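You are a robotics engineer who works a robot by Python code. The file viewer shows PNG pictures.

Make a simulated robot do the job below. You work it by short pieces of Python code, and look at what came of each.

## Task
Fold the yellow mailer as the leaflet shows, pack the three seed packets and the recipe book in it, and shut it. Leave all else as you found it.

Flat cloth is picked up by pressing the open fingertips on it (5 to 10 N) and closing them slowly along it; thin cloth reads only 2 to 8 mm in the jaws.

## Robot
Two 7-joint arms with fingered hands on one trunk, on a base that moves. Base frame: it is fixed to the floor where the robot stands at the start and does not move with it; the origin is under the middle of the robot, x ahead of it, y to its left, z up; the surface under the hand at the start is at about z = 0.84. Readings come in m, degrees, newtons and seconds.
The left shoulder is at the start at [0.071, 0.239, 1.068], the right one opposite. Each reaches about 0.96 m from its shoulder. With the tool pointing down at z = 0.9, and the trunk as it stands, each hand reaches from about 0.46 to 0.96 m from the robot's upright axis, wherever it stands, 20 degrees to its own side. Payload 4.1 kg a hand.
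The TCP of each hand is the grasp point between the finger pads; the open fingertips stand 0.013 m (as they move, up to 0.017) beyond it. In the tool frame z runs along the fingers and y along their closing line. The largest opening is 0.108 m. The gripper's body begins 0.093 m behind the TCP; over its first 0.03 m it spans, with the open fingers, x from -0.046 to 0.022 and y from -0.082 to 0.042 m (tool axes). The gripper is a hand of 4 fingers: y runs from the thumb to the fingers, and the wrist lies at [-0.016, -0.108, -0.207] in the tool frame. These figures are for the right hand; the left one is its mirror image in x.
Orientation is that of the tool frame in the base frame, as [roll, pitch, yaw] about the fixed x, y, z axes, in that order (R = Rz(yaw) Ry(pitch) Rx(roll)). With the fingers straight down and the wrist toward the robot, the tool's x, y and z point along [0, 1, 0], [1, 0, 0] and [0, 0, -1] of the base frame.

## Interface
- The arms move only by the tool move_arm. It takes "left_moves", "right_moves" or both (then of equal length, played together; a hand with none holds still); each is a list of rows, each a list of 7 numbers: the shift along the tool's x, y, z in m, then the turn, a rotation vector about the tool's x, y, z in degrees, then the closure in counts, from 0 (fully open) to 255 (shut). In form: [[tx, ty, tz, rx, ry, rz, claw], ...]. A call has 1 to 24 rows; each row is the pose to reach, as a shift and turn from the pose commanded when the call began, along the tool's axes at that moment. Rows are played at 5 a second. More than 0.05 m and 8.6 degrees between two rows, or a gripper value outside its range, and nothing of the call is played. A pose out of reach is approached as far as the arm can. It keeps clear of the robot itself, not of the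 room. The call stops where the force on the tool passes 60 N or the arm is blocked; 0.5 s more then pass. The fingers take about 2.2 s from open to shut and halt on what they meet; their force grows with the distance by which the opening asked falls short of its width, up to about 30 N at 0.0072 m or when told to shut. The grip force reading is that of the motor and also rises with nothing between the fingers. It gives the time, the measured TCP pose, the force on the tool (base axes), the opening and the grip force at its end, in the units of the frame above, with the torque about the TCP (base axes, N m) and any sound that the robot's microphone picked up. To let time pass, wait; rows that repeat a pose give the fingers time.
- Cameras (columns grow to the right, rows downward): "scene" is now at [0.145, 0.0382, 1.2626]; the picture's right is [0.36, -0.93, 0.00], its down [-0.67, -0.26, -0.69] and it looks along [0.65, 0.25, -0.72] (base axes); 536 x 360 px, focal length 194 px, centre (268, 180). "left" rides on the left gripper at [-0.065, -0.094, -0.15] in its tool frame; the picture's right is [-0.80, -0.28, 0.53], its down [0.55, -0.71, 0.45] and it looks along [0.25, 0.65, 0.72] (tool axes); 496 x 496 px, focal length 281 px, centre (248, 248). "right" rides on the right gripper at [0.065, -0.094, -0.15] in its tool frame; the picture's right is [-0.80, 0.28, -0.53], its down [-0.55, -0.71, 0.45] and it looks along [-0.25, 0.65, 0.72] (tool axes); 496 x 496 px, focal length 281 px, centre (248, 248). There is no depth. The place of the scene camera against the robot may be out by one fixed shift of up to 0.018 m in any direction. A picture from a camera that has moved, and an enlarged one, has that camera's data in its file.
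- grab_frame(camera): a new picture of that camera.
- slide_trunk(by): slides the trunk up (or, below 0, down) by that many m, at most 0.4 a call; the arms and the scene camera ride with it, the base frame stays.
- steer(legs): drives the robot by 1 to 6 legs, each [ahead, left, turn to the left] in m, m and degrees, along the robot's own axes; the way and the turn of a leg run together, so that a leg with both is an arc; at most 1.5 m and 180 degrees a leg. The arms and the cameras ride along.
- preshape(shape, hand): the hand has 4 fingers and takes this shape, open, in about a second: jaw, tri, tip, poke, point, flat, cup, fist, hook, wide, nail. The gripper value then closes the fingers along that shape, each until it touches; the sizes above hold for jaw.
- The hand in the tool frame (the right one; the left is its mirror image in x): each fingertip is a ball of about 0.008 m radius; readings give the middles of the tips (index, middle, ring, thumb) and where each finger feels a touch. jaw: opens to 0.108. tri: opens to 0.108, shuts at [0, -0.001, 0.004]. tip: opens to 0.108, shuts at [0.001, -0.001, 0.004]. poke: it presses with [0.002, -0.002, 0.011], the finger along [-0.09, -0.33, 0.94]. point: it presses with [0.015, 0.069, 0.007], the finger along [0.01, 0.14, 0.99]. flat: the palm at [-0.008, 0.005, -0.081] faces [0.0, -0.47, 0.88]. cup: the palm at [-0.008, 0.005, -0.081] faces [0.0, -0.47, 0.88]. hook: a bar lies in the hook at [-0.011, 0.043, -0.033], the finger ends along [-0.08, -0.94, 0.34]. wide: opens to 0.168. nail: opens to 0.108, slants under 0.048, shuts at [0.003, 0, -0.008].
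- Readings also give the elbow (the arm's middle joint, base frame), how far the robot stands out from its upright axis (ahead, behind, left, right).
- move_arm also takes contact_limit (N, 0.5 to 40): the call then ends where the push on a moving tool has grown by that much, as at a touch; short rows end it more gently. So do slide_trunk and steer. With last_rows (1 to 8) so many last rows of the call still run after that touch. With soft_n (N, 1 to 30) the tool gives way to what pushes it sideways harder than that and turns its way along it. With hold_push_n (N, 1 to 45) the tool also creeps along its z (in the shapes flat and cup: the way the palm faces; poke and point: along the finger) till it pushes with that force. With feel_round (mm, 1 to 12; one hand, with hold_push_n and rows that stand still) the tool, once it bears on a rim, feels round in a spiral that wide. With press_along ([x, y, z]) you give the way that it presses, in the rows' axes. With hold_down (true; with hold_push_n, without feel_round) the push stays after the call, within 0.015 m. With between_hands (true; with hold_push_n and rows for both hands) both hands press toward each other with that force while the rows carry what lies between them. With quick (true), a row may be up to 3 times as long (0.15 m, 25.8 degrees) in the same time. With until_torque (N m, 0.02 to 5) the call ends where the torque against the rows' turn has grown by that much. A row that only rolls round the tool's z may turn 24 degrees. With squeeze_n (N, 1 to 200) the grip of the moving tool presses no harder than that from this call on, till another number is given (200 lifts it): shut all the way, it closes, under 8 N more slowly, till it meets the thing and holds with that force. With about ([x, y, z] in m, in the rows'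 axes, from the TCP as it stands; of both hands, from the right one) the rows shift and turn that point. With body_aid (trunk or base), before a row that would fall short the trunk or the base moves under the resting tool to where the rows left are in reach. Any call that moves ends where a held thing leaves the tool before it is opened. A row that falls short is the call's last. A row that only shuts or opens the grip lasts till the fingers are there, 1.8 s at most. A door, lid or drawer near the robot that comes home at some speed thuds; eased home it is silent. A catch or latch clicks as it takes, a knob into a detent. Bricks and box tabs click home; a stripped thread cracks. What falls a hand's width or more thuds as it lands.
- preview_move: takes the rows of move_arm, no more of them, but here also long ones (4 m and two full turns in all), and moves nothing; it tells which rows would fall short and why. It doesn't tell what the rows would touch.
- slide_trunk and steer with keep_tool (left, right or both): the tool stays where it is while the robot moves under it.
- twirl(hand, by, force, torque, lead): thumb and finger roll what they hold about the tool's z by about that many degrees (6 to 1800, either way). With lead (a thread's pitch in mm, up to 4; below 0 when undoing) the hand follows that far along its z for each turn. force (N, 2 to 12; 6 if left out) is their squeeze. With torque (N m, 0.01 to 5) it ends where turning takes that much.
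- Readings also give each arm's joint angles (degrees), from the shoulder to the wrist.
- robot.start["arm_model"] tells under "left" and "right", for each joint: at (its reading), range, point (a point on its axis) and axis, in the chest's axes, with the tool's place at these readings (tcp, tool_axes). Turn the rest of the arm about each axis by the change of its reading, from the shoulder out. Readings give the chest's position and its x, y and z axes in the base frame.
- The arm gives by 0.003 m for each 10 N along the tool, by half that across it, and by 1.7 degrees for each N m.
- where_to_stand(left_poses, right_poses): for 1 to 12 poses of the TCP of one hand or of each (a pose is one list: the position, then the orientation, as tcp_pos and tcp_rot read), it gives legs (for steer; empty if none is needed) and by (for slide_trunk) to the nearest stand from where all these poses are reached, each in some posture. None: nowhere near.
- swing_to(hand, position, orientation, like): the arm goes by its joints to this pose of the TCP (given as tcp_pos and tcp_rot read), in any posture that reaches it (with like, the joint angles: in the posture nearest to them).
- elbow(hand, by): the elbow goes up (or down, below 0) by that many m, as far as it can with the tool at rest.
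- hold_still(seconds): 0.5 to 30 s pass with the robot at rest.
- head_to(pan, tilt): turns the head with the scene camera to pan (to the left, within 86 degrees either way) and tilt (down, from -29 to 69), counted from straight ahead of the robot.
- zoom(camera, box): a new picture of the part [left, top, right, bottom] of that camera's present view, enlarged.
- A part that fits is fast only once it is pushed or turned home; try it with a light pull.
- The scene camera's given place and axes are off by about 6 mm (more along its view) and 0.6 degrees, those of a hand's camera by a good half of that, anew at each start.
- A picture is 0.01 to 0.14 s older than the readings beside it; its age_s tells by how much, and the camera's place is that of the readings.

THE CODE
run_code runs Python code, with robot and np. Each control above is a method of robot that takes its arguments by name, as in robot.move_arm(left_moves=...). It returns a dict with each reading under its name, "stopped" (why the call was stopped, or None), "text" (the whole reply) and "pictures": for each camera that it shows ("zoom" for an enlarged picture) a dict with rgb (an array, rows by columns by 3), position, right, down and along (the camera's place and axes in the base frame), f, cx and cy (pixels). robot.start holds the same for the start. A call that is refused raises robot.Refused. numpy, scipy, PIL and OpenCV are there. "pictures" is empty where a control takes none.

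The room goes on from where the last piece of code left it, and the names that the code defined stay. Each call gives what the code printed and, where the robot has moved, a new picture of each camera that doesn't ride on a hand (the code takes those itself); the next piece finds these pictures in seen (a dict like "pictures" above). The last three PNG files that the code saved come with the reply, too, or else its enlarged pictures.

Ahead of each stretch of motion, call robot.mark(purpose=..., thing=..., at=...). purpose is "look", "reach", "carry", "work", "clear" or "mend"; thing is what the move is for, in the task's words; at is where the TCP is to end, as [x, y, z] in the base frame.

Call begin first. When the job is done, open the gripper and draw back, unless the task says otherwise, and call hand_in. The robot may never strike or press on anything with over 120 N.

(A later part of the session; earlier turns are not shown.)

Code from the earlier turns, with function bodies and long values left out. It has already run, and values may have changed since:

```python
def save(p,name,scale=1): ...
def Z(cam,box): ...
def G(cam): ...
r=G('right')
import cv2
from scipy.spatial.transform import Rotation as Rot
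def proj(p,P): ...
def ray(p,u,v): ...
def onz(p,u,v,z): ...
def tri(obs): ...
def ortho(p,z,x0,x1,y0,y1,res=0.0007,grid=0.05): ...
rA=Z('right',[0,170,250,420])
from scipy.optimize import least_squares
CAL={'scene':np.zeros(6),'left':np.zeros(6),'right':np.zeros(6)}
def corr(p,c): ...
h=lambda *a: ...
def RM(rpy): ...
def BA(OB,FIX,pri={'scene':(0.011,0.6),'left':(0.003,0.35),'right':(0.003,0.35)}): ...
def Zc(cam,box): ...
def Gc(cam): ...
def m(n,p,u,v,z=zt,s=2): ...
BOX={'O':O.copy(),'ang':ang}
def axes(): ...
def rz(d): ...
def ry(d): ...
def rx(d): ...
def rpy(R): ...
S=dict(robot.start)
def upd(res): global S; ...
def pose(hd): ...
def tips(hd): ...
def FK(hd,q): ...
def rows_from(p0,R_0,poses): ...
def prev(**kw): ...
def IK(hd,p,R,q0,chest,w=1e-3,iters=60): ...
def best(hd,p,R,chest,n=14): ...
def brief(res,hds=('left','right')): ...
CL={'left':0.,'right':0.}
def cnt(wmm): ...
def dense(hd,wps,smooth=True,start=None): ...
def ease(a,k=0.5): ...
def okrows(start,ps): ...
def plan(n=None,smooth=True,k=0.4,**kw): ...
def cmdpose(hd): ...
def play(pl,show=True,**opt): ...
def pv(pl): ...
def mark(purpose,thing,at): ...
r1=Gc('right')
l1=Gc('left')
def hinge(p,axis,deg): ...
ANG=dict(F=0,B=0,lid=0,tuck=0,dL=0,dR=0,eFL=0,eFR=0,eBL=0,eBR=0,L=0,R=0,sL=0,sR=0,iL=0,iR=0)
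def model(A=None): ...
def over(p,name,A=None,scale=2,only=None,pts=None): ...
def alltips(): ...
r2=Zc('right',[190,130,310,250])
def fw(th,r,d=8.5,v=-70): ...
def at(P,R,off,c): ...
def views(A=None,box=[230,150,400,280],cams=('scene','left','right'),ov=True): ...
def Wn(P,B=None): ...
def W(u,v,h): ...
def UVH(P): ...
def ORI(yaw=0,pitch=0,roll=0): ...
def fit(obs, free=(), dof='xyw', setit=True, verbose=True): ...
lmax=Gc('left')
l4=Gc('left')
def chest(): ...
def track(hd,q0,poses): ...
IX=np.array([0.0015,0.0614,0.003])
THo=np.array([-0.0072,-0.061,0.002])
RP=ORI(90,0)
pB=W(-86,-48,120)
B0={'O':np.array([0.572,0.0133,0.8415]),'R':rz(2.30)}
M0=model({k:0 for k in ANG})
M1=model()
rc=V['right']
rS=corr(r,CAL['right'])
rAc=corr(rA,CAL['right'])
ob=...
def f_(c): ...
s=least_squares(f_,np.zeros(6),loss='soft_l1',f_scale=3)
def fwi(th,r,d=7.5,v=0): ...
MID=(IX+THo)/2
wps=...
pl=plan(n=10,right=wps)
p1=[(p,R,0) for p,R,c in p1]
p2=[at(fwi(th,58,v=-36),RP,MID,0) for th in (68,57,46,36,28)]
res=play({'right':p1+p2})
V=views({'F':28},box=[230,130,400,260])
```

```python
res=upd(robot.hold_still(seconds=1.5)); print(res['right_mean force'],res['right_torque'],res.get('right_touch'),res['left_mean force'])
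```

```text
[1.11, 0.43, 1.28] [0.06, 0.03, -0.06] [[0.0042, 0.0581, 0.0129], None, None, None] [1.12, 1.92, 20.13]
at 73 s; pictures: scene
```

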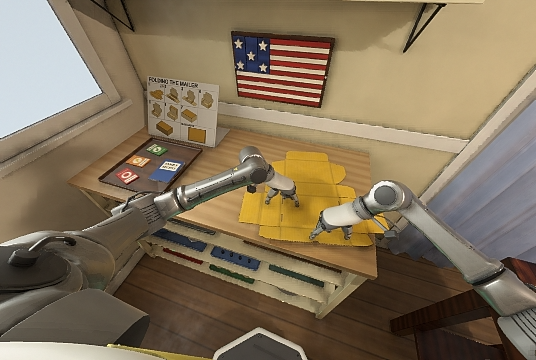

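```python
def cmdpose(hd):
    p,R=pose(hd); F=np.array(S[hd+'_wrist_force'],float)
    if np.linalg.norm(F)>4:
        f=R.T@F; p=p-R@(f*np.array([0.00015,0.00015,0.0003]))
    return p,R
pL=plan(n=9,k=0.0,left=[(W(13,116,45),pose('left')[1],0),(W(25,165,115),ORI(-75,0,-8),0),(W(45,225,145),ORI(-58,0,-22),0)])['left']
pR=[at(fwi(th,58,v=-36),RP,MID,0) for th in (28,28,25,21,16,12,8,6,5)]
pR=pR+[pR[-1]]*(len(pL)-len(pR))
print(len(pL))
mark('work','yellow mailer: rock the blank up',pR[-1][0])
res=play({'left':pL,'right':pR})
V=views(box=[230,120,400,250],ov=False)
```

```text
9
t 75.5 stopped: None
left uvh [ 47.4 223.7 143.6] rpy [-178.8, 21.7, 47.4] F [0.9, -0.1, 0.3] T [0.0, 0.03, -0.03] w 0.1038 g 0.3 q [31, 51, -20, 110, 83, -76, 6]
   tips [[76.9, 172.6, 139.3], [69.2, 240.9, 187.4], [83.5, 255.3, 189.5], [20.2, 278.2, 140.3]]
right uvh [-137.6  -35.7   14.1] rpy [179.8, -0.1, -164.5] F [0.9, 0.4, 1.6] T [0.1, 0.01, -0.03] w 0.0997 g 0.2 q [37, 37, -46, 92, -95, 73, 117]
   tips [[-138.9, 16.0, 8.4], [-127.1, -40.2, 65.6], [-110.2, -42.9, 73.2], [-130.5, -96.7, 12.1]]
  > right_touch: [[0.0037, 0.0547, 0.0123], -, -, -]
  > left joints allow a turn about the tool's z of: [170.0, -200.0]
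  > right joints allow a turn about the tool's z of: [70.0, -360.0]
at 77 s; pictures: scene, a.png, b.png, c.png
```

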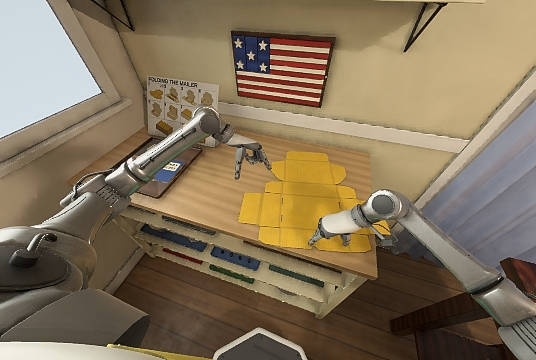

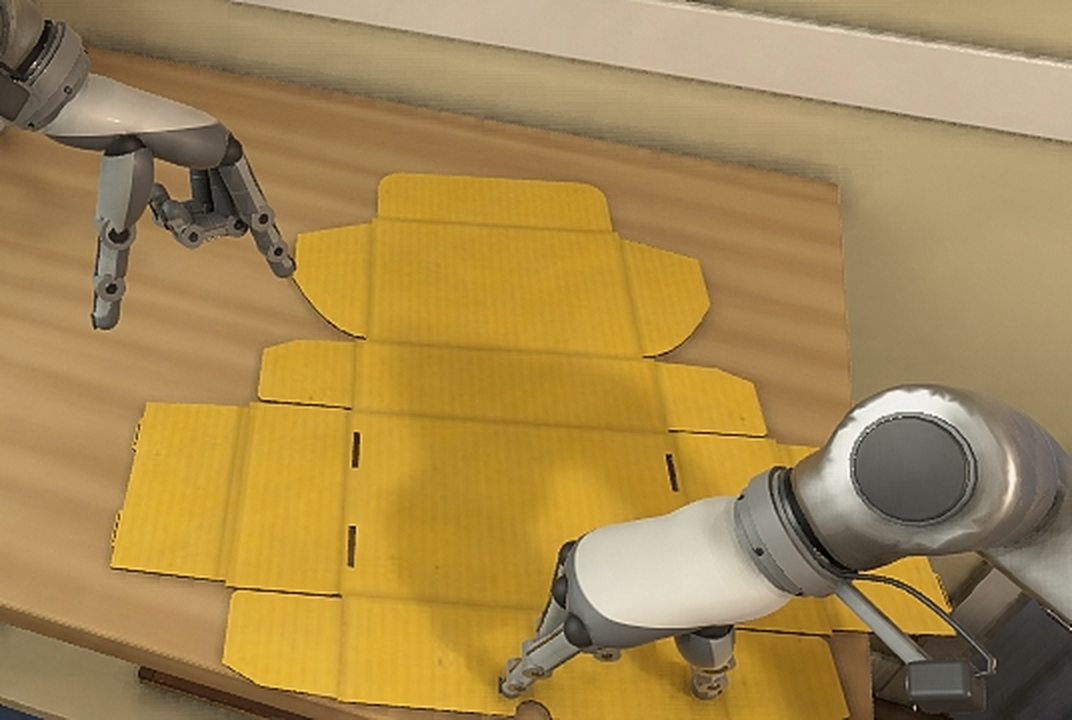

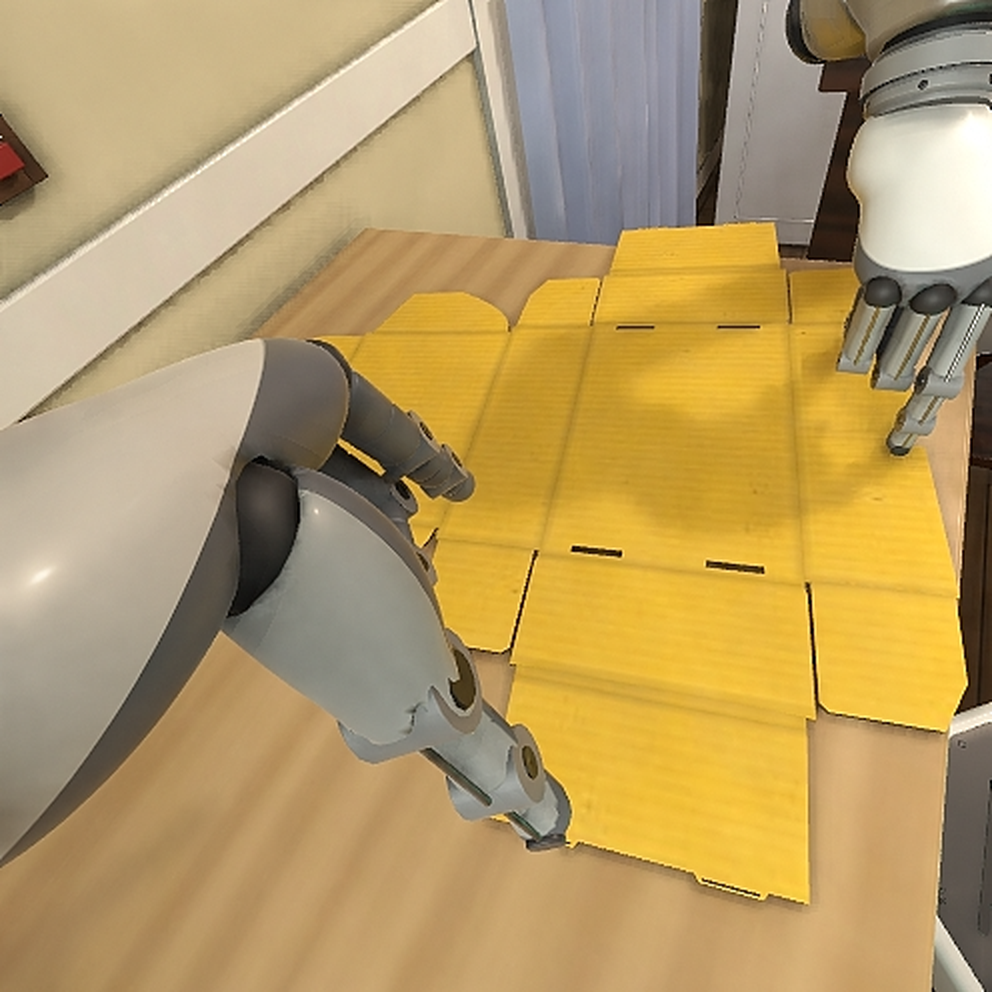

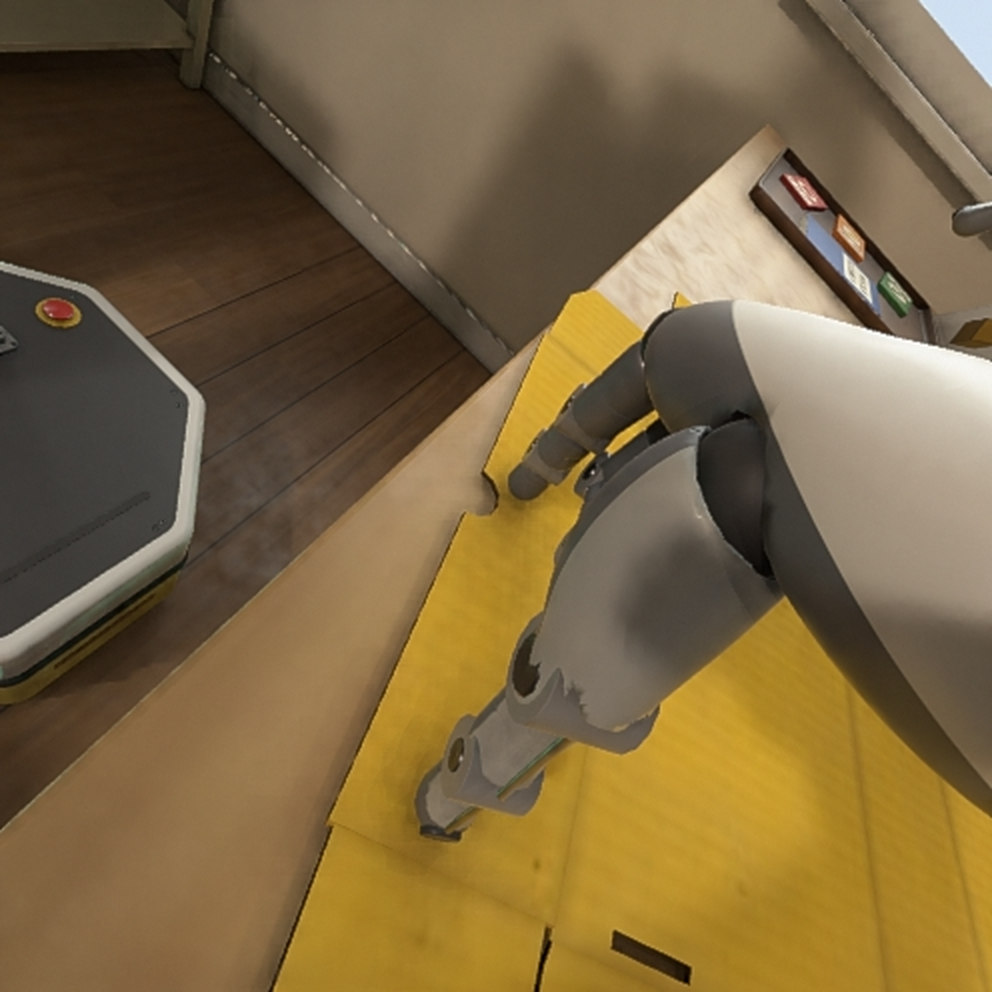

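```python
def onplane(p,u,v,P0,n):
    d=ray(p,u/2,v/2); t=((P0-p['position'])@n)/(d@n); return p['position']+t*d
# left hand, open, seen by the right camera (r2)
pL0=np.array(W(0,0,0)); pL0=Wn([22.8,107,11.1-1],{'O':np.array([0.572,0.0133,0.8405]),'R':rz(2.30)}); RL0=RM([179.9,-0.1,17.0])
for nm,(u,v),x in [('thMCP',(365,133),-0.006),('thIP',(218,280),-0.004),('thtip',(150,375),0.0075),('ixPIP',(745,575),-0.012),('ixDIP',(686,737),-0.010),('ixMCP',(850,260),-0.008)]:
    X=onplane(r2,u,v,pL0+RL0[:,0]*x,RL0[:,0]); print(nm,np.round(1000*RL0.T@(X-pL0),1))
# right hand, hooked, seen by the scene camera
print('hooked (right hand seen from the left camera)')
pR0=Wn([-4.9,-33.9,41.6]); RR0=RM([172.7,0.3,114.2])
for nm,(u,v),x in [('thMCP',(444,100),0.012),('thIP',(500,172),0.010),('thtip',(466,222),-0.001),('ixPIP',(246,302),0.012),('ixDIP',(311,331),0.009),('ixtip',(351,316),0.0)]:
    X=onplane(lmax,u,v,pR0+RR0[:,0]*x,RR0[:,0]); print(nm,np.round(1000*RR0.T@(X-pR0),1))
sc,lc=V['scene'],V['left']
obs=[(sc,377,218,'lid',2),(sc,620,233,'lid',1),(sc,701,260,'dR',5),(sc,710,302,'dR',4),(sc,298,235,'dL',5),(sc,146,402,'iL',10),(sc,111,567,'iL',1),(sc,753,382,'eBR',3),(sc,767,432,'eBR',2),(lc,808,903,'iL',1),(lc,572,546,'slotL1',1),(lc,764,566,'slotL0',0),(lc,623,229,'iR',10),(lc,775,223,'iR',1)]
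fit(obs,dof='xyw')
```

```text
thMCP [ -6.  -50.4 -56.2]
thIP [ -4.  -58.2 -21.9]
thtip [  7.5 -64.2   0.5]
ixPIP [-12.   46.5 -41.4]
ixDIP [-10.   55.  -15.6]
ixMCP [ -8.   27.8 -87.7]
hooked (right hand seen from the left camera)
thMCP [ 12.  -46.4 -57.1]
thIP [ 10.  -54.2 -24.2]
thtip [ -1.  -34.2 -11.4]
ixPIP [ 12.   57.7 -44. ]
ixDIP [  9.   47.1 -18.3]
ixtip [-0.  30.8 -9.1]
O [0.6072 0.0106 0.8415] rpy [ 0.      0.     15.2307] {} res [6. 2. 2. 2. 3. 2. 3. 2. 2. 3. 3. 1. 2. 1.]
at 77 s; pictures: none, as the robot has not moved
```

```python
BN={'O':np.array([0.560,-0.006,0.8415]),'R':rz(-15)}
Bcur=dict(BOX)
def setbox(B): BOX.update(B); BOX['ang']=np.radians(rpy(B['R'])[2])
def edgeR(P): return 1000*(P[1]-(-0.2242+0.0378*(P[0]-0.4444)))
setbox(BN)
print('overhang dust',[round(edgeR(W(u,-173,0))) for u in (219,247,275)],'ear',round(edgeR(W(115,-189,0))))
def TW(tau,p,yaw=90):  # twist about the thumb line
    Rb=ORI(yaw,p); ax=Rb[:,2]; return Rot.from_rotvec(ax*np.radians(tau)).as_matrix()@Rb
def bw(th,r,v,d=9):
    t=np.radians(th); return W(78+r*np.cos(t)+d*np.sin(t),v,-1+r*np.sin(t)-d*np.cos(t))
for tau in (45,55,65):
  for p in (55,65):
    q=S['right_joint angles']; 
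    path=[at(W(-100,-100,120),ORI(90,10),THo,0),at(W(100,-200,100),TW(tau/2,p/2),THo,0),at(W(240,-190,-10),TW(tau,p),THo,0),at(bw(45,160,-150),TW(tau,p),THo,0),at(bw(75,62,-95),TW(tau,p),THo,0),at(bw(138,62,-90),TW(tau,p),THo,0)]
    o=track('right',q,path)
    print(tau,p,np.round(BOX['R'].T@TW(tau,p)[:,1],2),[(round(e,3),int(q[3]),int(q[4]),int(q[5]),int(q[6])) for q,e,el,mg in o[2:]])
setbox(Bcur)
```

```text
overhang dust [-16, -25, -33] ear -1
45 55 [0.71 0.41 0.58] [(np.float64(0.0), 18, -50, 61, 98), (np.float64(0.0), 60, -61, 44, 129), (np.float64(0.0), 76, -68, 34, 132), (np.float64(0.0), 87, -73, 29, 136)]
45 65 [0.71 0.3  0.64] [(np.float64(0.007), 4, -27, 70, 90), (np.float64(0.0), 57, -45, 45, 118), (np.float64(0.0), 73, -51, 36, 117), (np.float64(0.0), 84, -54, 31, 119)]
55 55 [0.82 0.33 0.47] [(np.float64(0.0), 25, -54, 53, 110), (np.float64(0.0), 62, -67, 39, 143), (np.float64(0.0), 77, -74, 28, 148), (np.float64(0.0), 88, -80, 22, 155)]
55 65 [0.82 0.24 0.52] [(np.float64(0.002), 2, -40, 66, 98), (np.float64(0.0), 58, -59, 43, 134), (np.float64(0.0), 74, -64, 34, 135), (np.float64(0.0), 84, -68, 30, 137)]
65 55 [0.91 0.24 0.35] [(np.float64(0.0), 29, -60, 47, 123), (np.float64(0.0), 64, -73, 34, 159), (np.float64(0.0), 79, -84, 23, 169), (np.float64(0.0), 91, -71, 1, 172)]
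65 65 [0.91 0.18 0.38] [(np.float64(0.0), 15, -48, 56, 113), (np.float64(0.0), 60, -63, 37, 148), (np.float64(0.0), 75, -69, 28, 150), (np.float64(0.0), 86, -73, 23, 154)]
at 77 s; pictures: none, as the robot has not moved
```

```python
IXL=np.array([-0.0012,0.0614,0.003]); THL=np.array([0.0075,-0.0606,0.0019])
RH=ORI(-90,2.2,30)
print((RH@(THL-IXL))[2])
pl=plan(left=[at(W(-10,110,65),ORI(-82,2,18),IXL,0),at(W(-28,95,14),RH,IXL,0)])
mark('reach','yellow mailer: floor, to turn and hold it',pl['left'][-1][0])
res=play(pl)
def press(hd,F,n=4,hold=False,along=(0,0,-1),first=0.003,**kw):
    p,R=pose(hd); a=R.T@np.array(along,float)
    rows=[[*map(float,a*first),0,0,0,float(CL[hd])]]*n
    res=upd(robot.move_arm(**{hd+'_moves':rows},hold_push_n=F,press_along=[float(x) for x in a],hold_down=hold,**kw)); brief(res,(hd,)); return res
res=press('left',4,n=4)
V=views({'F':4},box=[230,130,400,260])
```

```text
0.0006154067554472248
t 79.3 stopped: None
left uvh [-30.7 157.3  14.1] rpy [177.7, -30.1, 16.4] F [0.0, 0.4, -0.6] T [0.01, -0.01, -0.02] w 0.1038 g 0.2 q [13, 43, -44, 126, 24, -54, -21]
   tips [[-29.2, 98.2, 13.0], [-48.0, 163.2, 62.6], [-37.5, 168.6, 79.2], [-23.9, 218.0, 13.4]]
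  > right_touch: [[0.0019, 0.0551, 0.012], -, -, -]
  > left joints allow a turn about the tool's z of: [250.0, -70.0]
t 80.3 stopped: None
left uvh [-30.9 156.2   8.8] rpy [177.7, -30.2, 16.5] F [1.1, 0.1, 3.1] T [0.07, -0.02, -0.03] w 0.1038 g 0.0 q [13, 43, -44, 126, 24, -54, -22]
   tips [[-29.3, 97.2, 7.7], [-48.3, 162.1, 57.3], [-37.8, 167.5, 73.9], [-24.2, 217.0, 8.1]]
  > left_mean force: [0.43, -0.51, 2.34]
  > left_touch: [[-0.003, 0.0592, 0.0085], -, -, [0.0044, -0.0632, 0.008]]
  > right_mean force: [-0.12, 0.01, 1.02]
  > right_touch: [[0.0035, 0.0558, 0.012], -, -, -]
  > left joints allow a turn about the tool's z of: [250.0, -70.0]
at 82 s; pictures: scene, a.png, b.png, c.png
```

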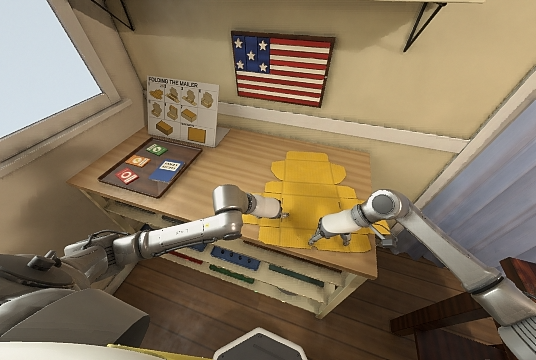

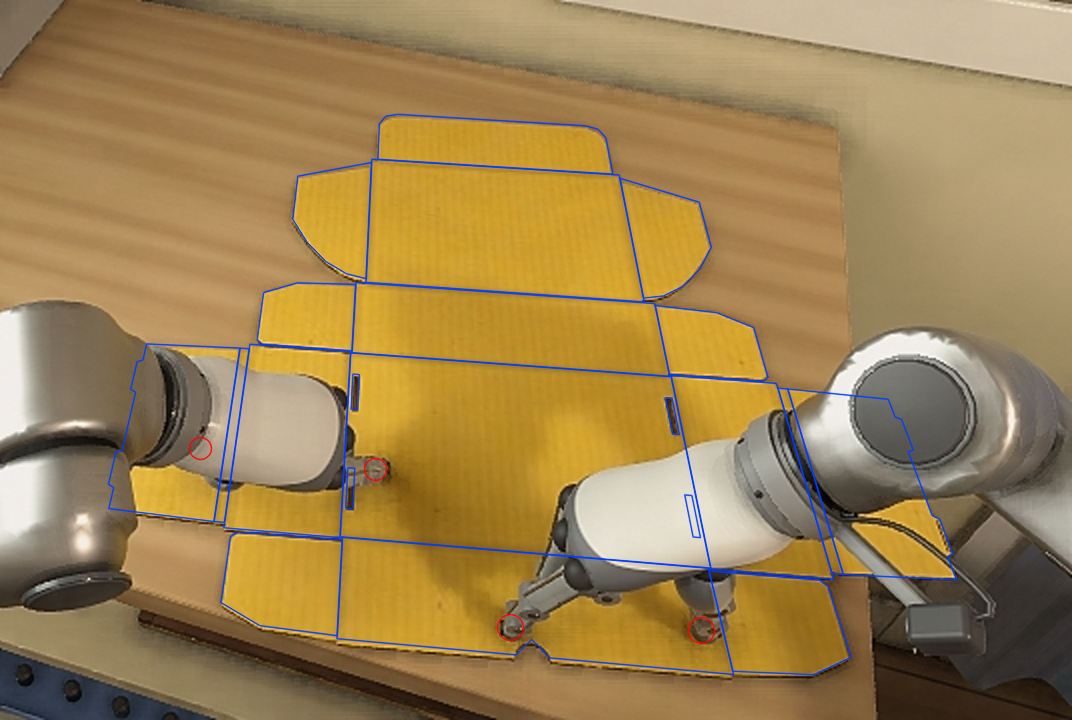

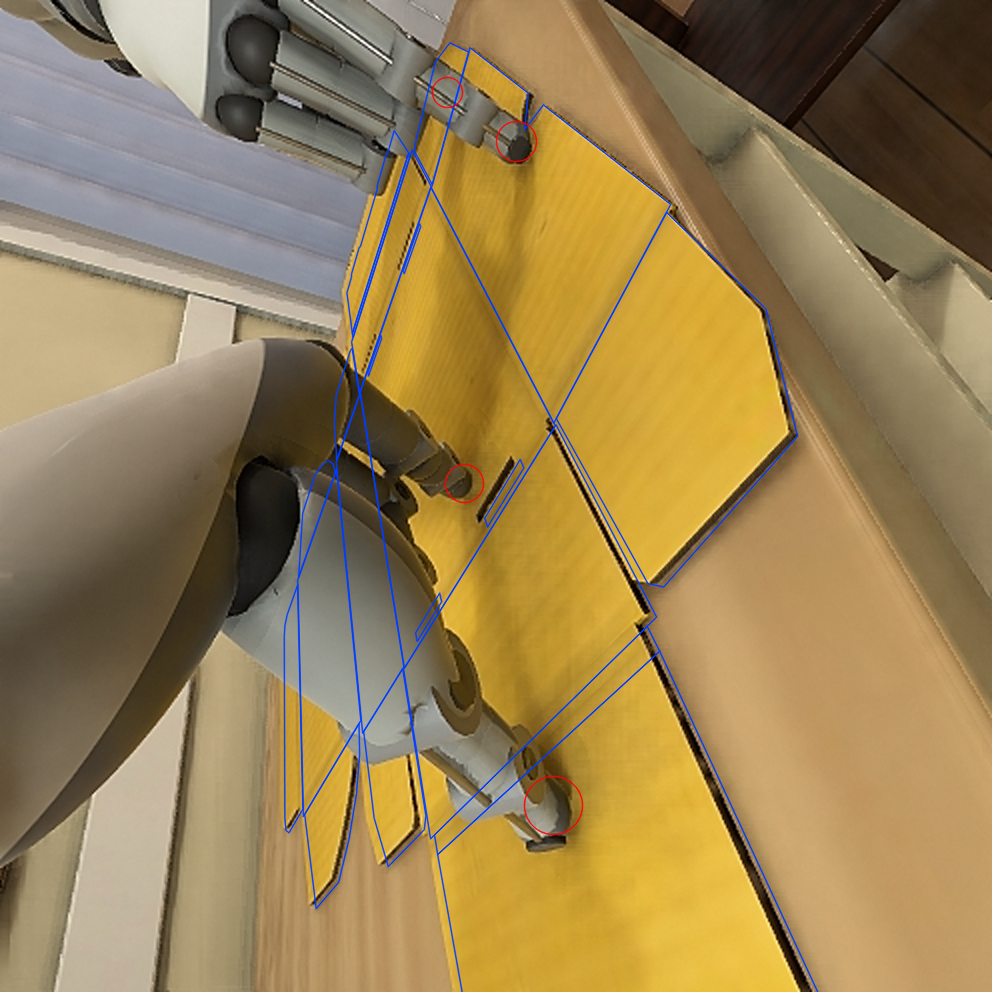

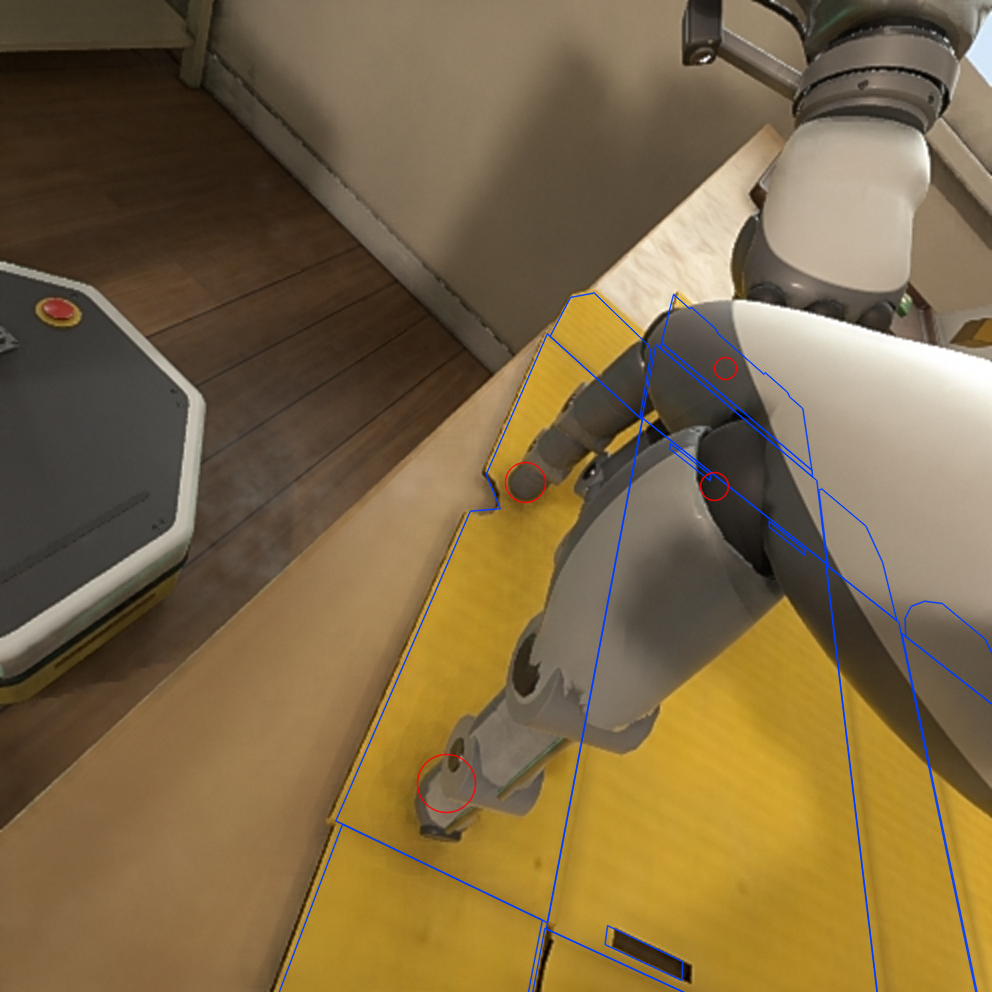

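```python
Bcur=dict(BOX); BN={'O':np.array([0.556,-0.014,0.8415]),'R':rz(-15)}
def carry(p,R,Ba,Bb,a):
    da=rpy(Bb['R'])[2]-rpy(Ba['R'])[2]; Q=rz(da*a); Oa=Ba['O']+(Bb['O']-Ba['O'])*a
    return Oa+Q@(p-Ba['O']),Q@R
pl0,Rl0=pose('left'); pr0,Rr0=pose('right')
ix=np.array(S['right_fingertips'][0]); Rr1=ORI(90,2.3); pr1=pr0+Rr0@ix-Rr1@ix-[0,0,0.0025]
n=10
rowsL=[(pl0-[0,0,0.0004],Rl0,0)]+[(*carry(pl0-[0,0,0.0004],Rl0,Bcur,BN,ease((i+1)/n,0.7)),0) for i in range(n)]
rowsR=[(pr1,Rr1,0)]+[(*carry(pr1,Rr1,Bcur,BN,ease((i+1)/n,0.7)),0) for i in range(n)]
pl={'left':rowsL,'right':rowsR}; pv(pl)
```

```text
rows 11
every row is in reach
left fingertips at the last pose, as now bent (base frame): [[0.553, 0.087, 0.847], [0.552, 0.155, 0.897], [0.563, 0.157, 0.913], [0.59, 0.203, 0.848]]
right fingertips at the last pose, as now bent (base frame): [[0.426, 0.034, 0.849], [0.422, -0.024, 0.903], [0.437, -0.031, 0.91], [0.404, -0.077, 0.848]]
at 84 s; pictures: scene
```

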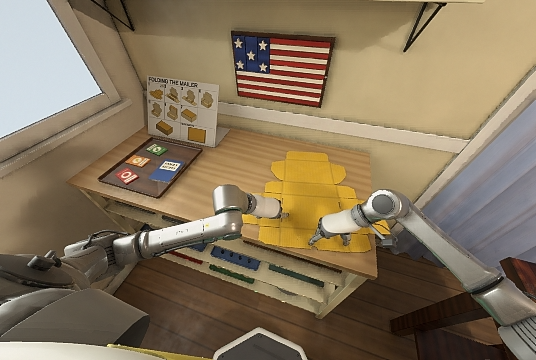

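```python
mark('carry','yellow mailer: turn it so the lid flap overhangs',rowsL[-1][0])
res=play(pl,show=False); setbox(BN); brief(res)
V=views({'F':2},box=[240,140,410,270])
```

```text
t 86.8 stopped: None
left uvh [-31.6 156.9   9.6] rpy [178.0, -30.6, -13.7] F [-1.2, 1.0, 6.8] T [0.33, -0.13, 0.18] w 0.1006 g 0.1 q [33, 56, -56, 117, 70, -38, -60]
   tips [[-30.0, 96.6, 8.8], [-49.3, 162.4, 58.0], [-39.0, 167.8, 74.7], [-25.1, 216.2, 9.3]]
right uvh [-135.5  -38.9   12. ] rpy [178.5, 0.1, 165.5] F [0.6, -1.1, 4.4] T [-0.36, 0.04, 0.08] w 0.1015 g 0.1 q [26, 35, -43, 114, -124, 67, 162]
   tips [[-136.6, 22.3, 10.3], [-125.2, -44.5, 63.4], [-108.3, -47.2, 71.0], [-128.0, -98.6, 9.6]]
  > left_touch: [[-0.0032, 0.0592, 0.0092], -, -, [0.0044, -0.0666, 0.0089]]
  > right_touch: [-, -, -, [-0.0043, -0.0661, 0.0092]]
  > left joints allow a turn about the tool's z of: [230.0, -100.0]
  > right joints allow a turn about the tool's z of: [30.0, -360.0]
at 88 s; pictures: scene, a.png, b.png, c.png
```

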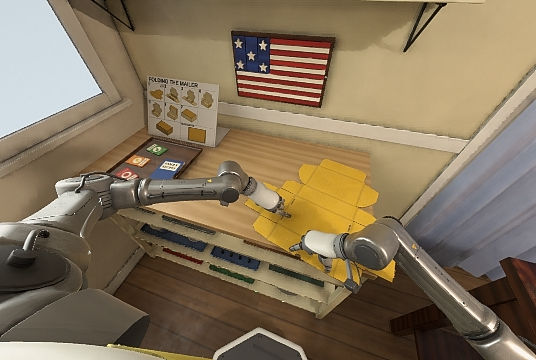

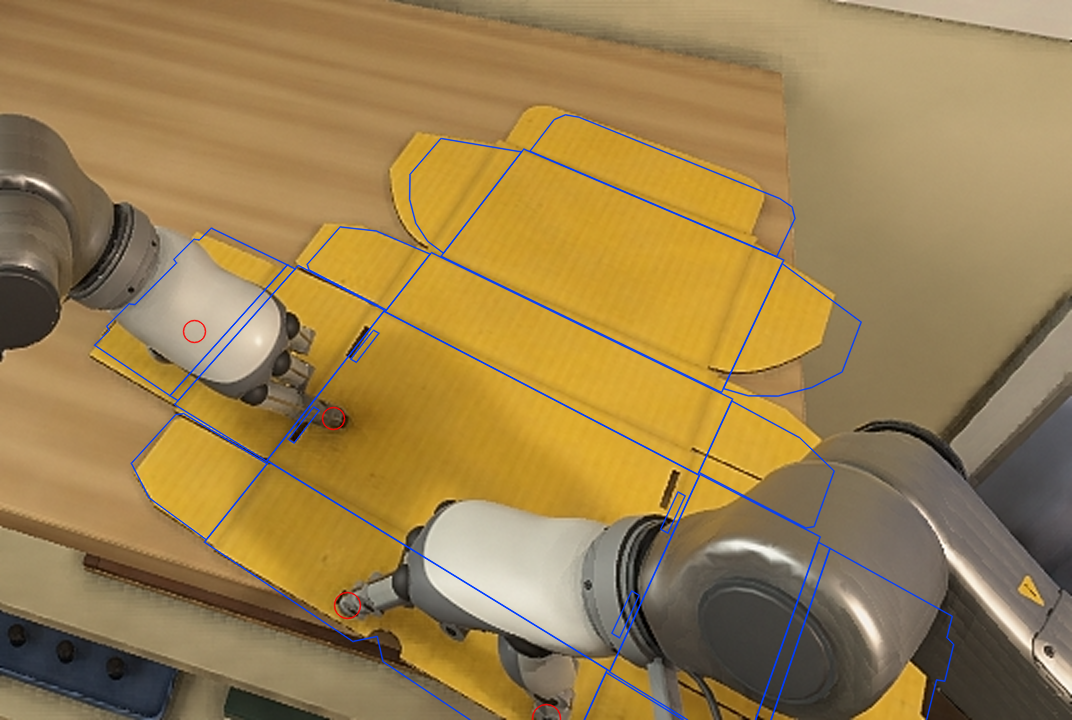

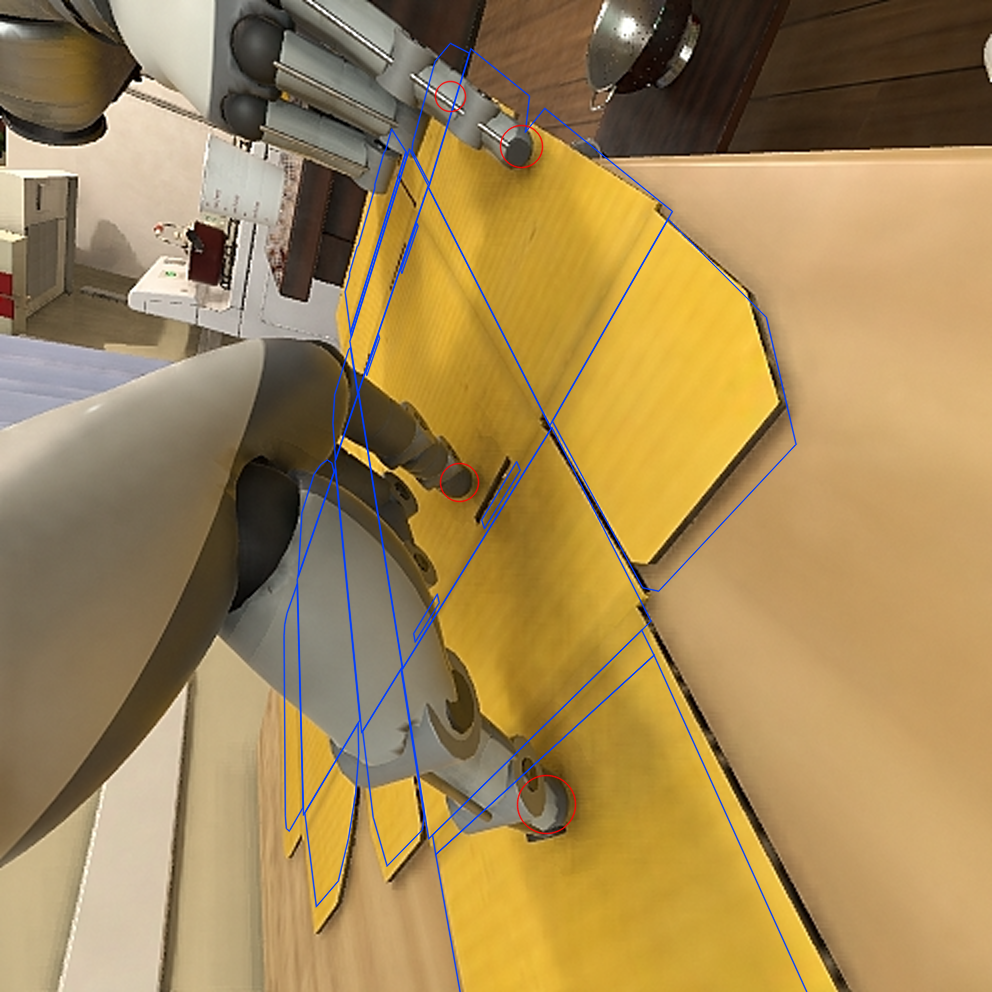

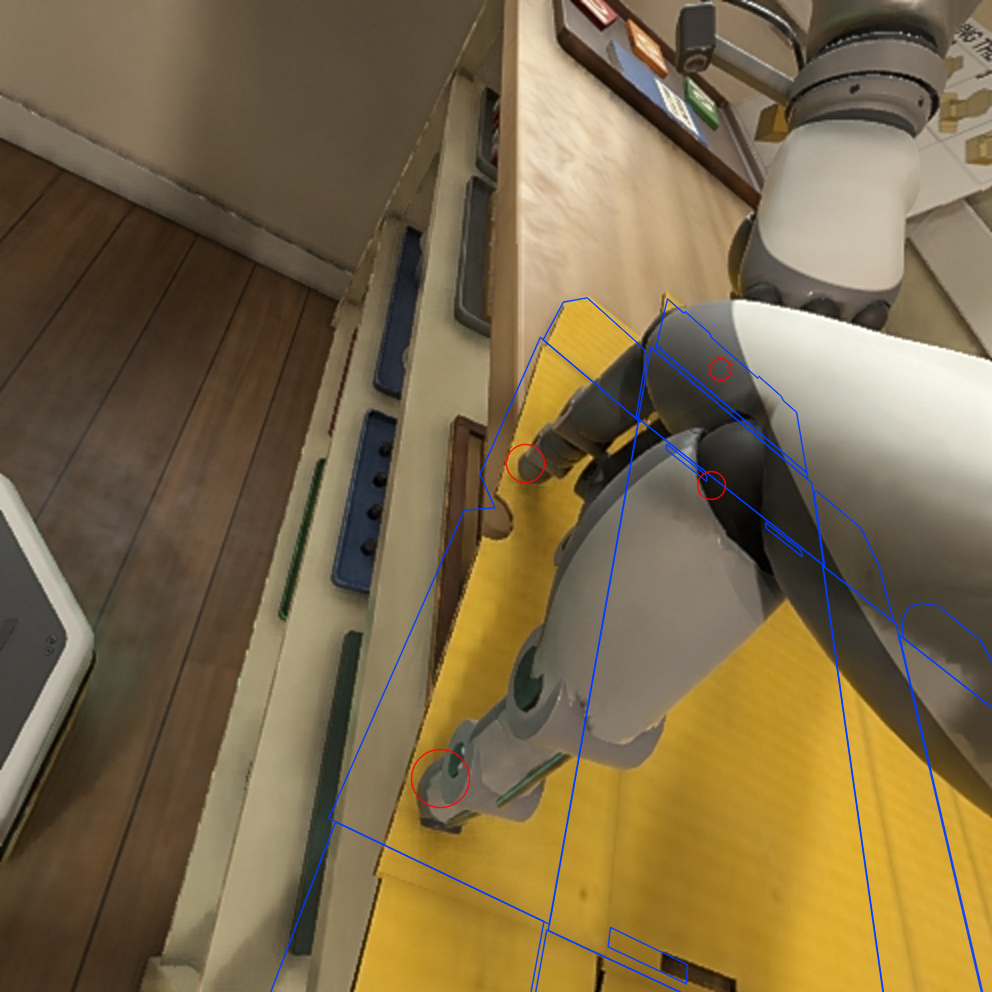

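```python
sc,lc=V['scene'],V['left']; ANG['F']=0
obs=[(sc,497,142,'lid',2),(sc,757,238,'lid',1),(sc,835,296,'dR',5),(sc,822,342,'dR',4),(sc,416,132,'dL',5),(sc,391,173,'dL',4),(sc,325,224,'eBL',3),(sc,90,356,'iL',1),(sc,694,449,'base',1),(sc,134,467,'eFL',3),(lc,508,458,'slotL0',0),(lc,476,518,'slotL0',1),(lc,779,405,'eFL',3),(lc,318,930,'dL',4),(lc,388,878,'eBL',2)]
fit(obs,dof='xyw')
print('overhang dust',[round(edgeR(W(u,-173,0))) for u in (219,247,275)],'ear',round(edgeR(W(115,-189,0))), 'side',[round(edgeR(W(u,-272,0))) for u in (-71,0,71)])
print(UVH(alltips()))
s5=Zc('scene',[335,155,395,225]); over(s5,'a.png')
for u,v in [(783,72),(790,230),(805,390)]: print(onz(sc,u/2,v/2,0.839), edgeR(onz(sc,u/2,v/2,0.839)))
```

```text
O [ 0.5666 -0.0151  0.8415] rpy [  0.       0.     -10.6906] {} res [ 5.  5.  7.  3.  2.  5.  1.  1.  3. 10.  5.  6.  9. 28. 52.]
overhang dust [-13, -19, -26] ear -6 side [-45, -61, -77]
[[ -33.2558   97.7351    8.8119]
 [ -19.3752  216.6219    9.2859]
 [-145.146    31.5775   10.2997]
 [-145.6953  -89.5777    9.6471]]
[ 1.0748 -0.1959  0.839 ] 4.439790471465726
[ 0.8608 -0.2033  0.839 ] 5.166971849205282
[ 0.6997 -0.2141  0.839 ] 0.43969504928539904
at 90 s; pictures: a.png
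```

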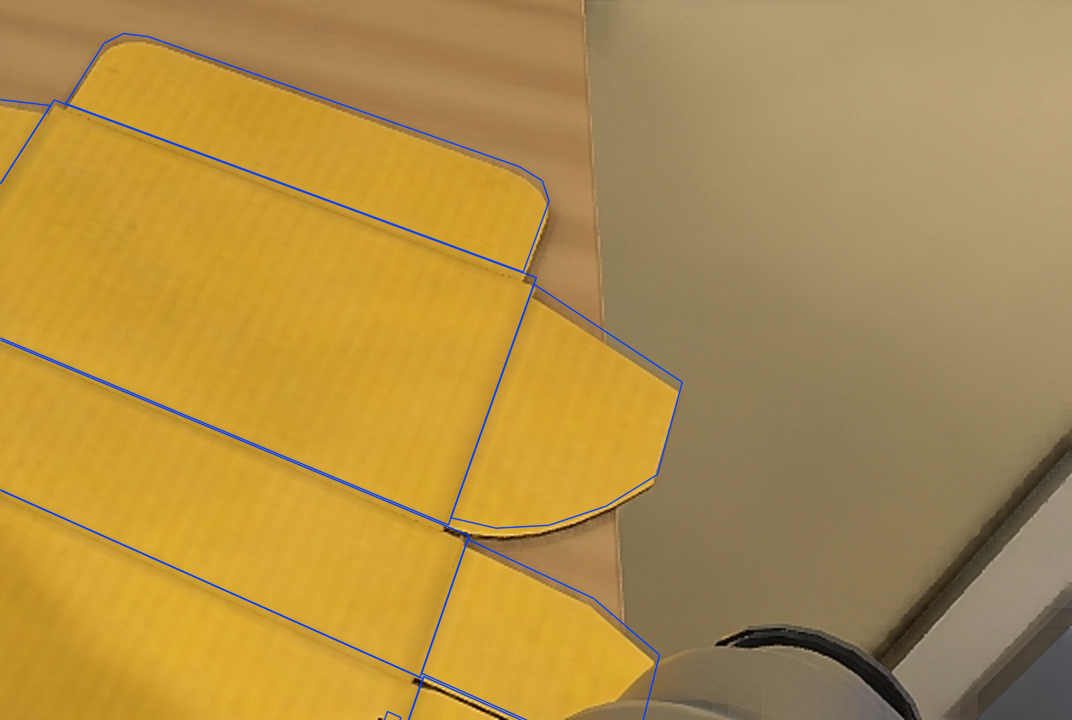

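```python
obs=obs[:10]+[(s5,533,285,'lid',1),(s5,681,391,'dR',5),(s5,655,481,'dR',4),(s5,54,105,'lid',2),(s5,415,680,'base',1),(s5,654,662,'eBR',3)]
fit(obs,dof='xyw')
HS_nail=[('thtip',(-7,-61,2),7.5),('thIP',(-7,-56,-22),11),('thMCP',(-5,-49,-56),14),('thbase',(0,-42,-78),20),('thCMC',(0,-35,-100),18),
('ixtip',(2,61,3),7),('ixDIP',(2,55,-16),9.5),('ixPIP',(3,46,-41),10),('ixMCP',(4,27,-86),11),
('mdMCP',(-14,27,-88),11),('mdPIP',(-12,35,-40),10),('mdDIP',(-10,12,-33),9),('rgMCP',(-33,22,-92),11),('rgPIP',(-30,30,-47),10),('rgDIP',(-28,8,-41),9),
('palm1',(0,5,-110),22),('palm2',(-28,5,-110),22),('palm3',(0,-25,-130),24),('palm4',(-26,-25,-130),24),('flange',(-16,-62,-148),38),('wrist',(-16,-108,-207),55),('cam',(65,-94,-150),28)]
def spheres(hd,p,R,HS=None):
    m=np.array([-1,1,1]) if hd=='left' else np.ones(3)
    return [(n,UVH(p+R@(np.array(c)*m/1000)),r_) for n,c,r_ in (HS or HS_nail)]
def polydist(X,P):
    n=np.zeros(3)
    for i in range(len(P)): n+=np.cross(P[i],P[(i+1)%len(P)])
    n/=np.linalg.norm(n); d=(X-P[0])@n; Y=X-d*n
    a=P[1]-P[0]; a=a/np.linalg.norm(a); b=np.cross(n,a)
    if cv2.pointPolygonTest(np.stack([(P-P[0])@a,(P-P[0])@b],1).astype(np.float32),(float((Y-P[0])@a),float((Y-P[0])@b)),False)>=0: return abs(d)
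    best_=1e9
    for i in range(len(P)):
        A_,B_=P[i],P[(i+1)%len(P)]; t=np.clip((X-A_)@(B_-A_)/((B_-A_)@(B_-A_)+1e-9),0,1); best_=min(best_,np.linalg.norm(X-A_-t*(B_-A_)))
    return best_
def ontable(P): return edgeR(P)>0 and P[0]>0.4444-0.04*(P[1]+0.224)
def clash(hd,p,R,A=None,tol=4,HS=None,skip=()):
    M=model(A); out=[]
    for n,X,r_ in spheres(hd,p,R,HS):
        if n in skip: continue
        for k,P in M.items():
            if k.startswith('slot'): continue
            d=polydist(X,P)-r_
            if d<tol: out.append('%s/%s %d'%(n,k,d))
        Pw=Wn(X); dy=max(0,-edgeR(Pw)); dx=max(0,1000*(0.4444-0.04*(Pw[1]+0.224)-Pw[0])); dz=max(0,X[2]+2.5,-32.5-X[2])
        d=np.sqrt(dx*dx+dy*dy+dz*dz)-r_
        if d<tol: out.append('%s/TABLE %d'%(n,d))
    return out
for yaw,p,tau in [(80,58,50),(75,55,45),(80,50,45),(72,50,40),(85,55,50)]:
    Rb=TW(tau,p,yaw)
    path=[at(W(-100,-100,120),ORI(90,10),THo,0),at(W(100,-200,100),TW(tau/2,p/2),THo,0),at(W(235,-185,-10),Rb,THo,0),at(W(235,-166,-12),Rb,THo,0),at(bw(45,160,-150),Rb,THo,0),at(bw(75,62,-95),Rb,THo,0),at(bw(138,62,-90),Rb,THo,0)]
    o=track('right',S['right_joint angles'],path)
    print(yaw,p,tau,'ix-th',np.round(1000*BOX['R'].T@Rb@(IX-THo)),[(round(float(e),3),int(q[3]),int(q[6])) for q,e,el,mg in o[2:]])
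    print('   ',clash('right',*path[3][:2],{'F':30}),clash('right',*path[5][:2],{'F':30,'B':75}),clash('right',*path[6][:2],{'F':30,'B':138}))
print('left',[ (th,clash('left',*pose('left'),{'F':30,'B':th})) for th in (125,138)])
```

```text
O [ 0.5646 -0.0121  0.8415] rpy [  0.      0.    -11.273] {} res [4. 2. 3. 1. 1. 5. 1. 3. 3. 6. 3. 2. 1. 3. 4. 0.]
80 58 50 ix-th [95. 30. 72.] [(0.0, 23, 103), (0.0, 23, 103), (0.0, 61, 137), (0.0, 77, 141), (0.0, 88, 146)]
    ['thtip/TABLE 1', 'thIP/dR 1'] ['thtip/B 1', 'thIP/B -4', 'thIP/lid -3', 'thIP/dR -4', 'thIP/eBR -2', 'thMCP/dR -13', 'thbase/dR -14', 'thCMC/dR -9', 'palm1/dR -6', 'palm3/dR 0'] ['thtip/B 0']
75 55 45 ix-th [92. 31. 75.] [(0.0, 33, 104), (0.0, 33, 104), (0.0, 65, 138), (0.0, 80, 143), (0.0, 91, 150)]
    ['thtip/TABLE 1', 'thIP/dR 0'] ['thtip/B 1', 'thIP/B -5', 'thIP/lid -5', 'thIP/dR -6', 'thIP/eBR -2', 'thMCP/dR -8', 'thbase/dR -7', 'thCMC/dR -2', 'palm1/dR -17', 'palm3/dR 1'] ['thtip/B 0', 'cam/dR -1']
80 50 45 ix-th [90. 45. 70.] [(0.0, 29, 105), (0.0, 29, 105), (0.0, 62, 139), (0.0, 78, 147), (0.0, 90, 156)]
    ['thtip/TABLE 1', 'thIP/dR 0'] ['thtip/B 1', 'thIP/B -3', 'thIP/lid -5', 'thIP/dR -5', 'thIP/eBR 0', 'thMCP/dR -11', 'thbase/dR -11', 'thCMC/dR -7', 'palm1/dR -10', 'palm3/dR -9', 'palm4/dR -2'] ['thtip/B 0']
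72 50 40 ix-th [88. 39. 75.] [(0.0, 38, 106), (0.0, 38, 105), (0.0, 68, 141), (0.0, 82, 151), (0.0, 93, 164)]
    ['thtip/TABLE 1', 'thIP/dR 0'] ['thtip/B 1', 'thIP/B -5', 'thIP/lid -7', 'thIP/dR -8', 'thIP/eBR -1', 'thMCP/dR -5', 'thbase/dR -3', 'thCMC/dR 2', 'palm1/dR -20', 'palm2/dR -3', 'palm3/dR 3', 'palm4/dR -1'] ['thtip/B 0', 'cam/dR -1']
85 55 50 ix-th [92. 42. 69.] [(0.0, 14, 101), (0.0, 14, 100), (0.0, 57, 136), (0.0, 74, 142), (0.0, 86, 147)]
    ['thtip/TABLE 1', 'thIP/dR 0'] ['thtip/B 1', 'thIP/B -2', 'thIP/lid -2', 'thIP/dR -3', 'thIP/eBR 0', 'thMCP/dR -11', 'thbase/dR -18', 'thCMC/dR -16', 'palm1/dR 0', 'palm3/dR -8'] ['thtip/B 0']
left [(125, ['thtip/iL 2', 'ixtip/base 0', 'ixtip/TABLE 3']), (138, ['thtip/iL 2', 'ixtip/base 0', 'ixtip/TABLE 3', 'rgMCP/dL -4', 'palm2/dL -16', 'palm4/dL -10'])]
at 90 s; pictures: none, as the robot has not moved
```

```python
mark('work','yellow mailer: hold the floor down',pose('left')[0])
res=press('left',22,n=6,hold=True,first=0.002)
Rs=TW(70,57,79)
print(np.round(1000*BOX['R'].T@Rs@(IX-THo)))
th0=UVH(tips('right')[3])
wps=[at(W(th0[0]+8,th0[1]-3,45),pose('right')[1],THo,0),at(W(-85,-135,85),TW(8,10,88),THo,0),at(W(60,-200,95),TW(38,34,84),THo,0),at(W(195,-208,45),TW(64,53,80),THo,0),at(W(234,-196,2),Rs,THo,0)]
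pl=plan(right=wps,k=0.3)
for p,R,c in pl['right'][2:]:
    cl=clash('right',p,R,{'F':33})
    if cl: print(np.round(UVH(p)),cl)
pv(pl)
```

```text
t 92.1 stopped: None
left uvh [-28.6 153.7   9. ] rpy [177.3, -30.8, -13.5] F [-2.7, -0.1, 21.1] T [0.01, -0.12, 0.06] w 0.0963 g 0.1 q [33, 56, -56, 116, 71, -38, -61]
   tips [[-29.1, 99.8, 6.7], [-46.1, 161.0, 57.3], [-35.4, 165.8, 73.9], [-18.1, 212.5, 8.1]]
  > left_mean force: [-2.72, 0.01, 21.63]
  > left_still pressing with: 22
  > left_touch: [[-0.0035, 0.0606, 0.0109], -, -, [0.0037, -0.0664, 0.009]]
  > right_mean force: [2.18, -1.52, 4.09]
  > right_touch: [-, -, -, [-0.0043, -0.0659, 0.0089]]
  > left joints allow a turn about the tool's z of: [230.0, -100.0]
[115.   6.  41.]
rows 16
every row is in reach
right fingertips at the last pose, as now bent (base frame): [[0.868, -0.269, 0.88], [0.791, -0.304, 0.883], [0.787, -0.32, 0.873], [0.754, -0.251, 0.841]]
at 94 s; pictures: scene
```

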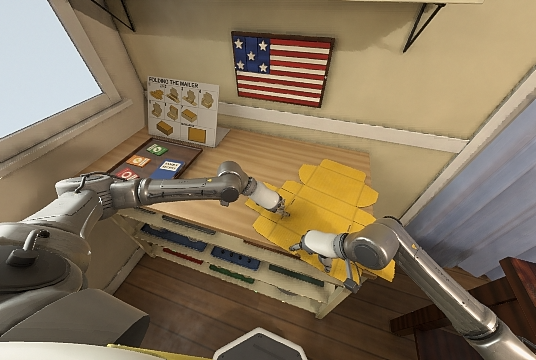

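```python
print(tri([(l4,935/2,85/2),(V['left'],682/2,45/2)]))
print(tri([(l1,940/2,85/2),(V['left'],682/2,45/2)]))
print(tri([(l4,935/2,20/2),(V['left'],625/2,35/2)]))
```

```text
(array([ 0.0299, -0.9553,  0.1929]), [0.027305934916393295, 0.027305934916393305])
(array([ 0.0383, -0.8893,  0.2274]), [0.012721076241633005, 0.012721076241633034])
(array([ 0.07  , -0.8995,  0.3445]), [0.011135173461443807, 0.011135173461443621])
at 94 s; pictures: none, as the robot has not moved
```

```python
mark('reach','yellow mailer: right lid flap',pl['right'][-1][0])
res=play(pl)
V=views({'F':33},box=[240,140,410,270])
```

```text
t 98.9 stopped: None
right uvh [ 288.8 -194.    22.4] rpy [151.5, -52.5, 101.7] F [-1.0, -0.3, 0.5] T [0.01, 0.01, -0.01] w 0.1048 g 0.1 q [34, 21, 0, 38, -71, 39, 136]
   tips [[347.7, -191.3, 38.8], [278.5, -242.4, 40.5], [278.7, -258.3, 30.4], [233.5, -195.7, -2.0]]
  > left_still pressing with: 22
  > left_touch: [[-0.0038, 0.0609, 0.0108], -, -, [0.0034, -0.066, 0.0097]]
  > right joints allow a turn about the tool's z of: [10.0, -20.0]
at 100 s; pictures: scene, a.png, b.png, c.png
```

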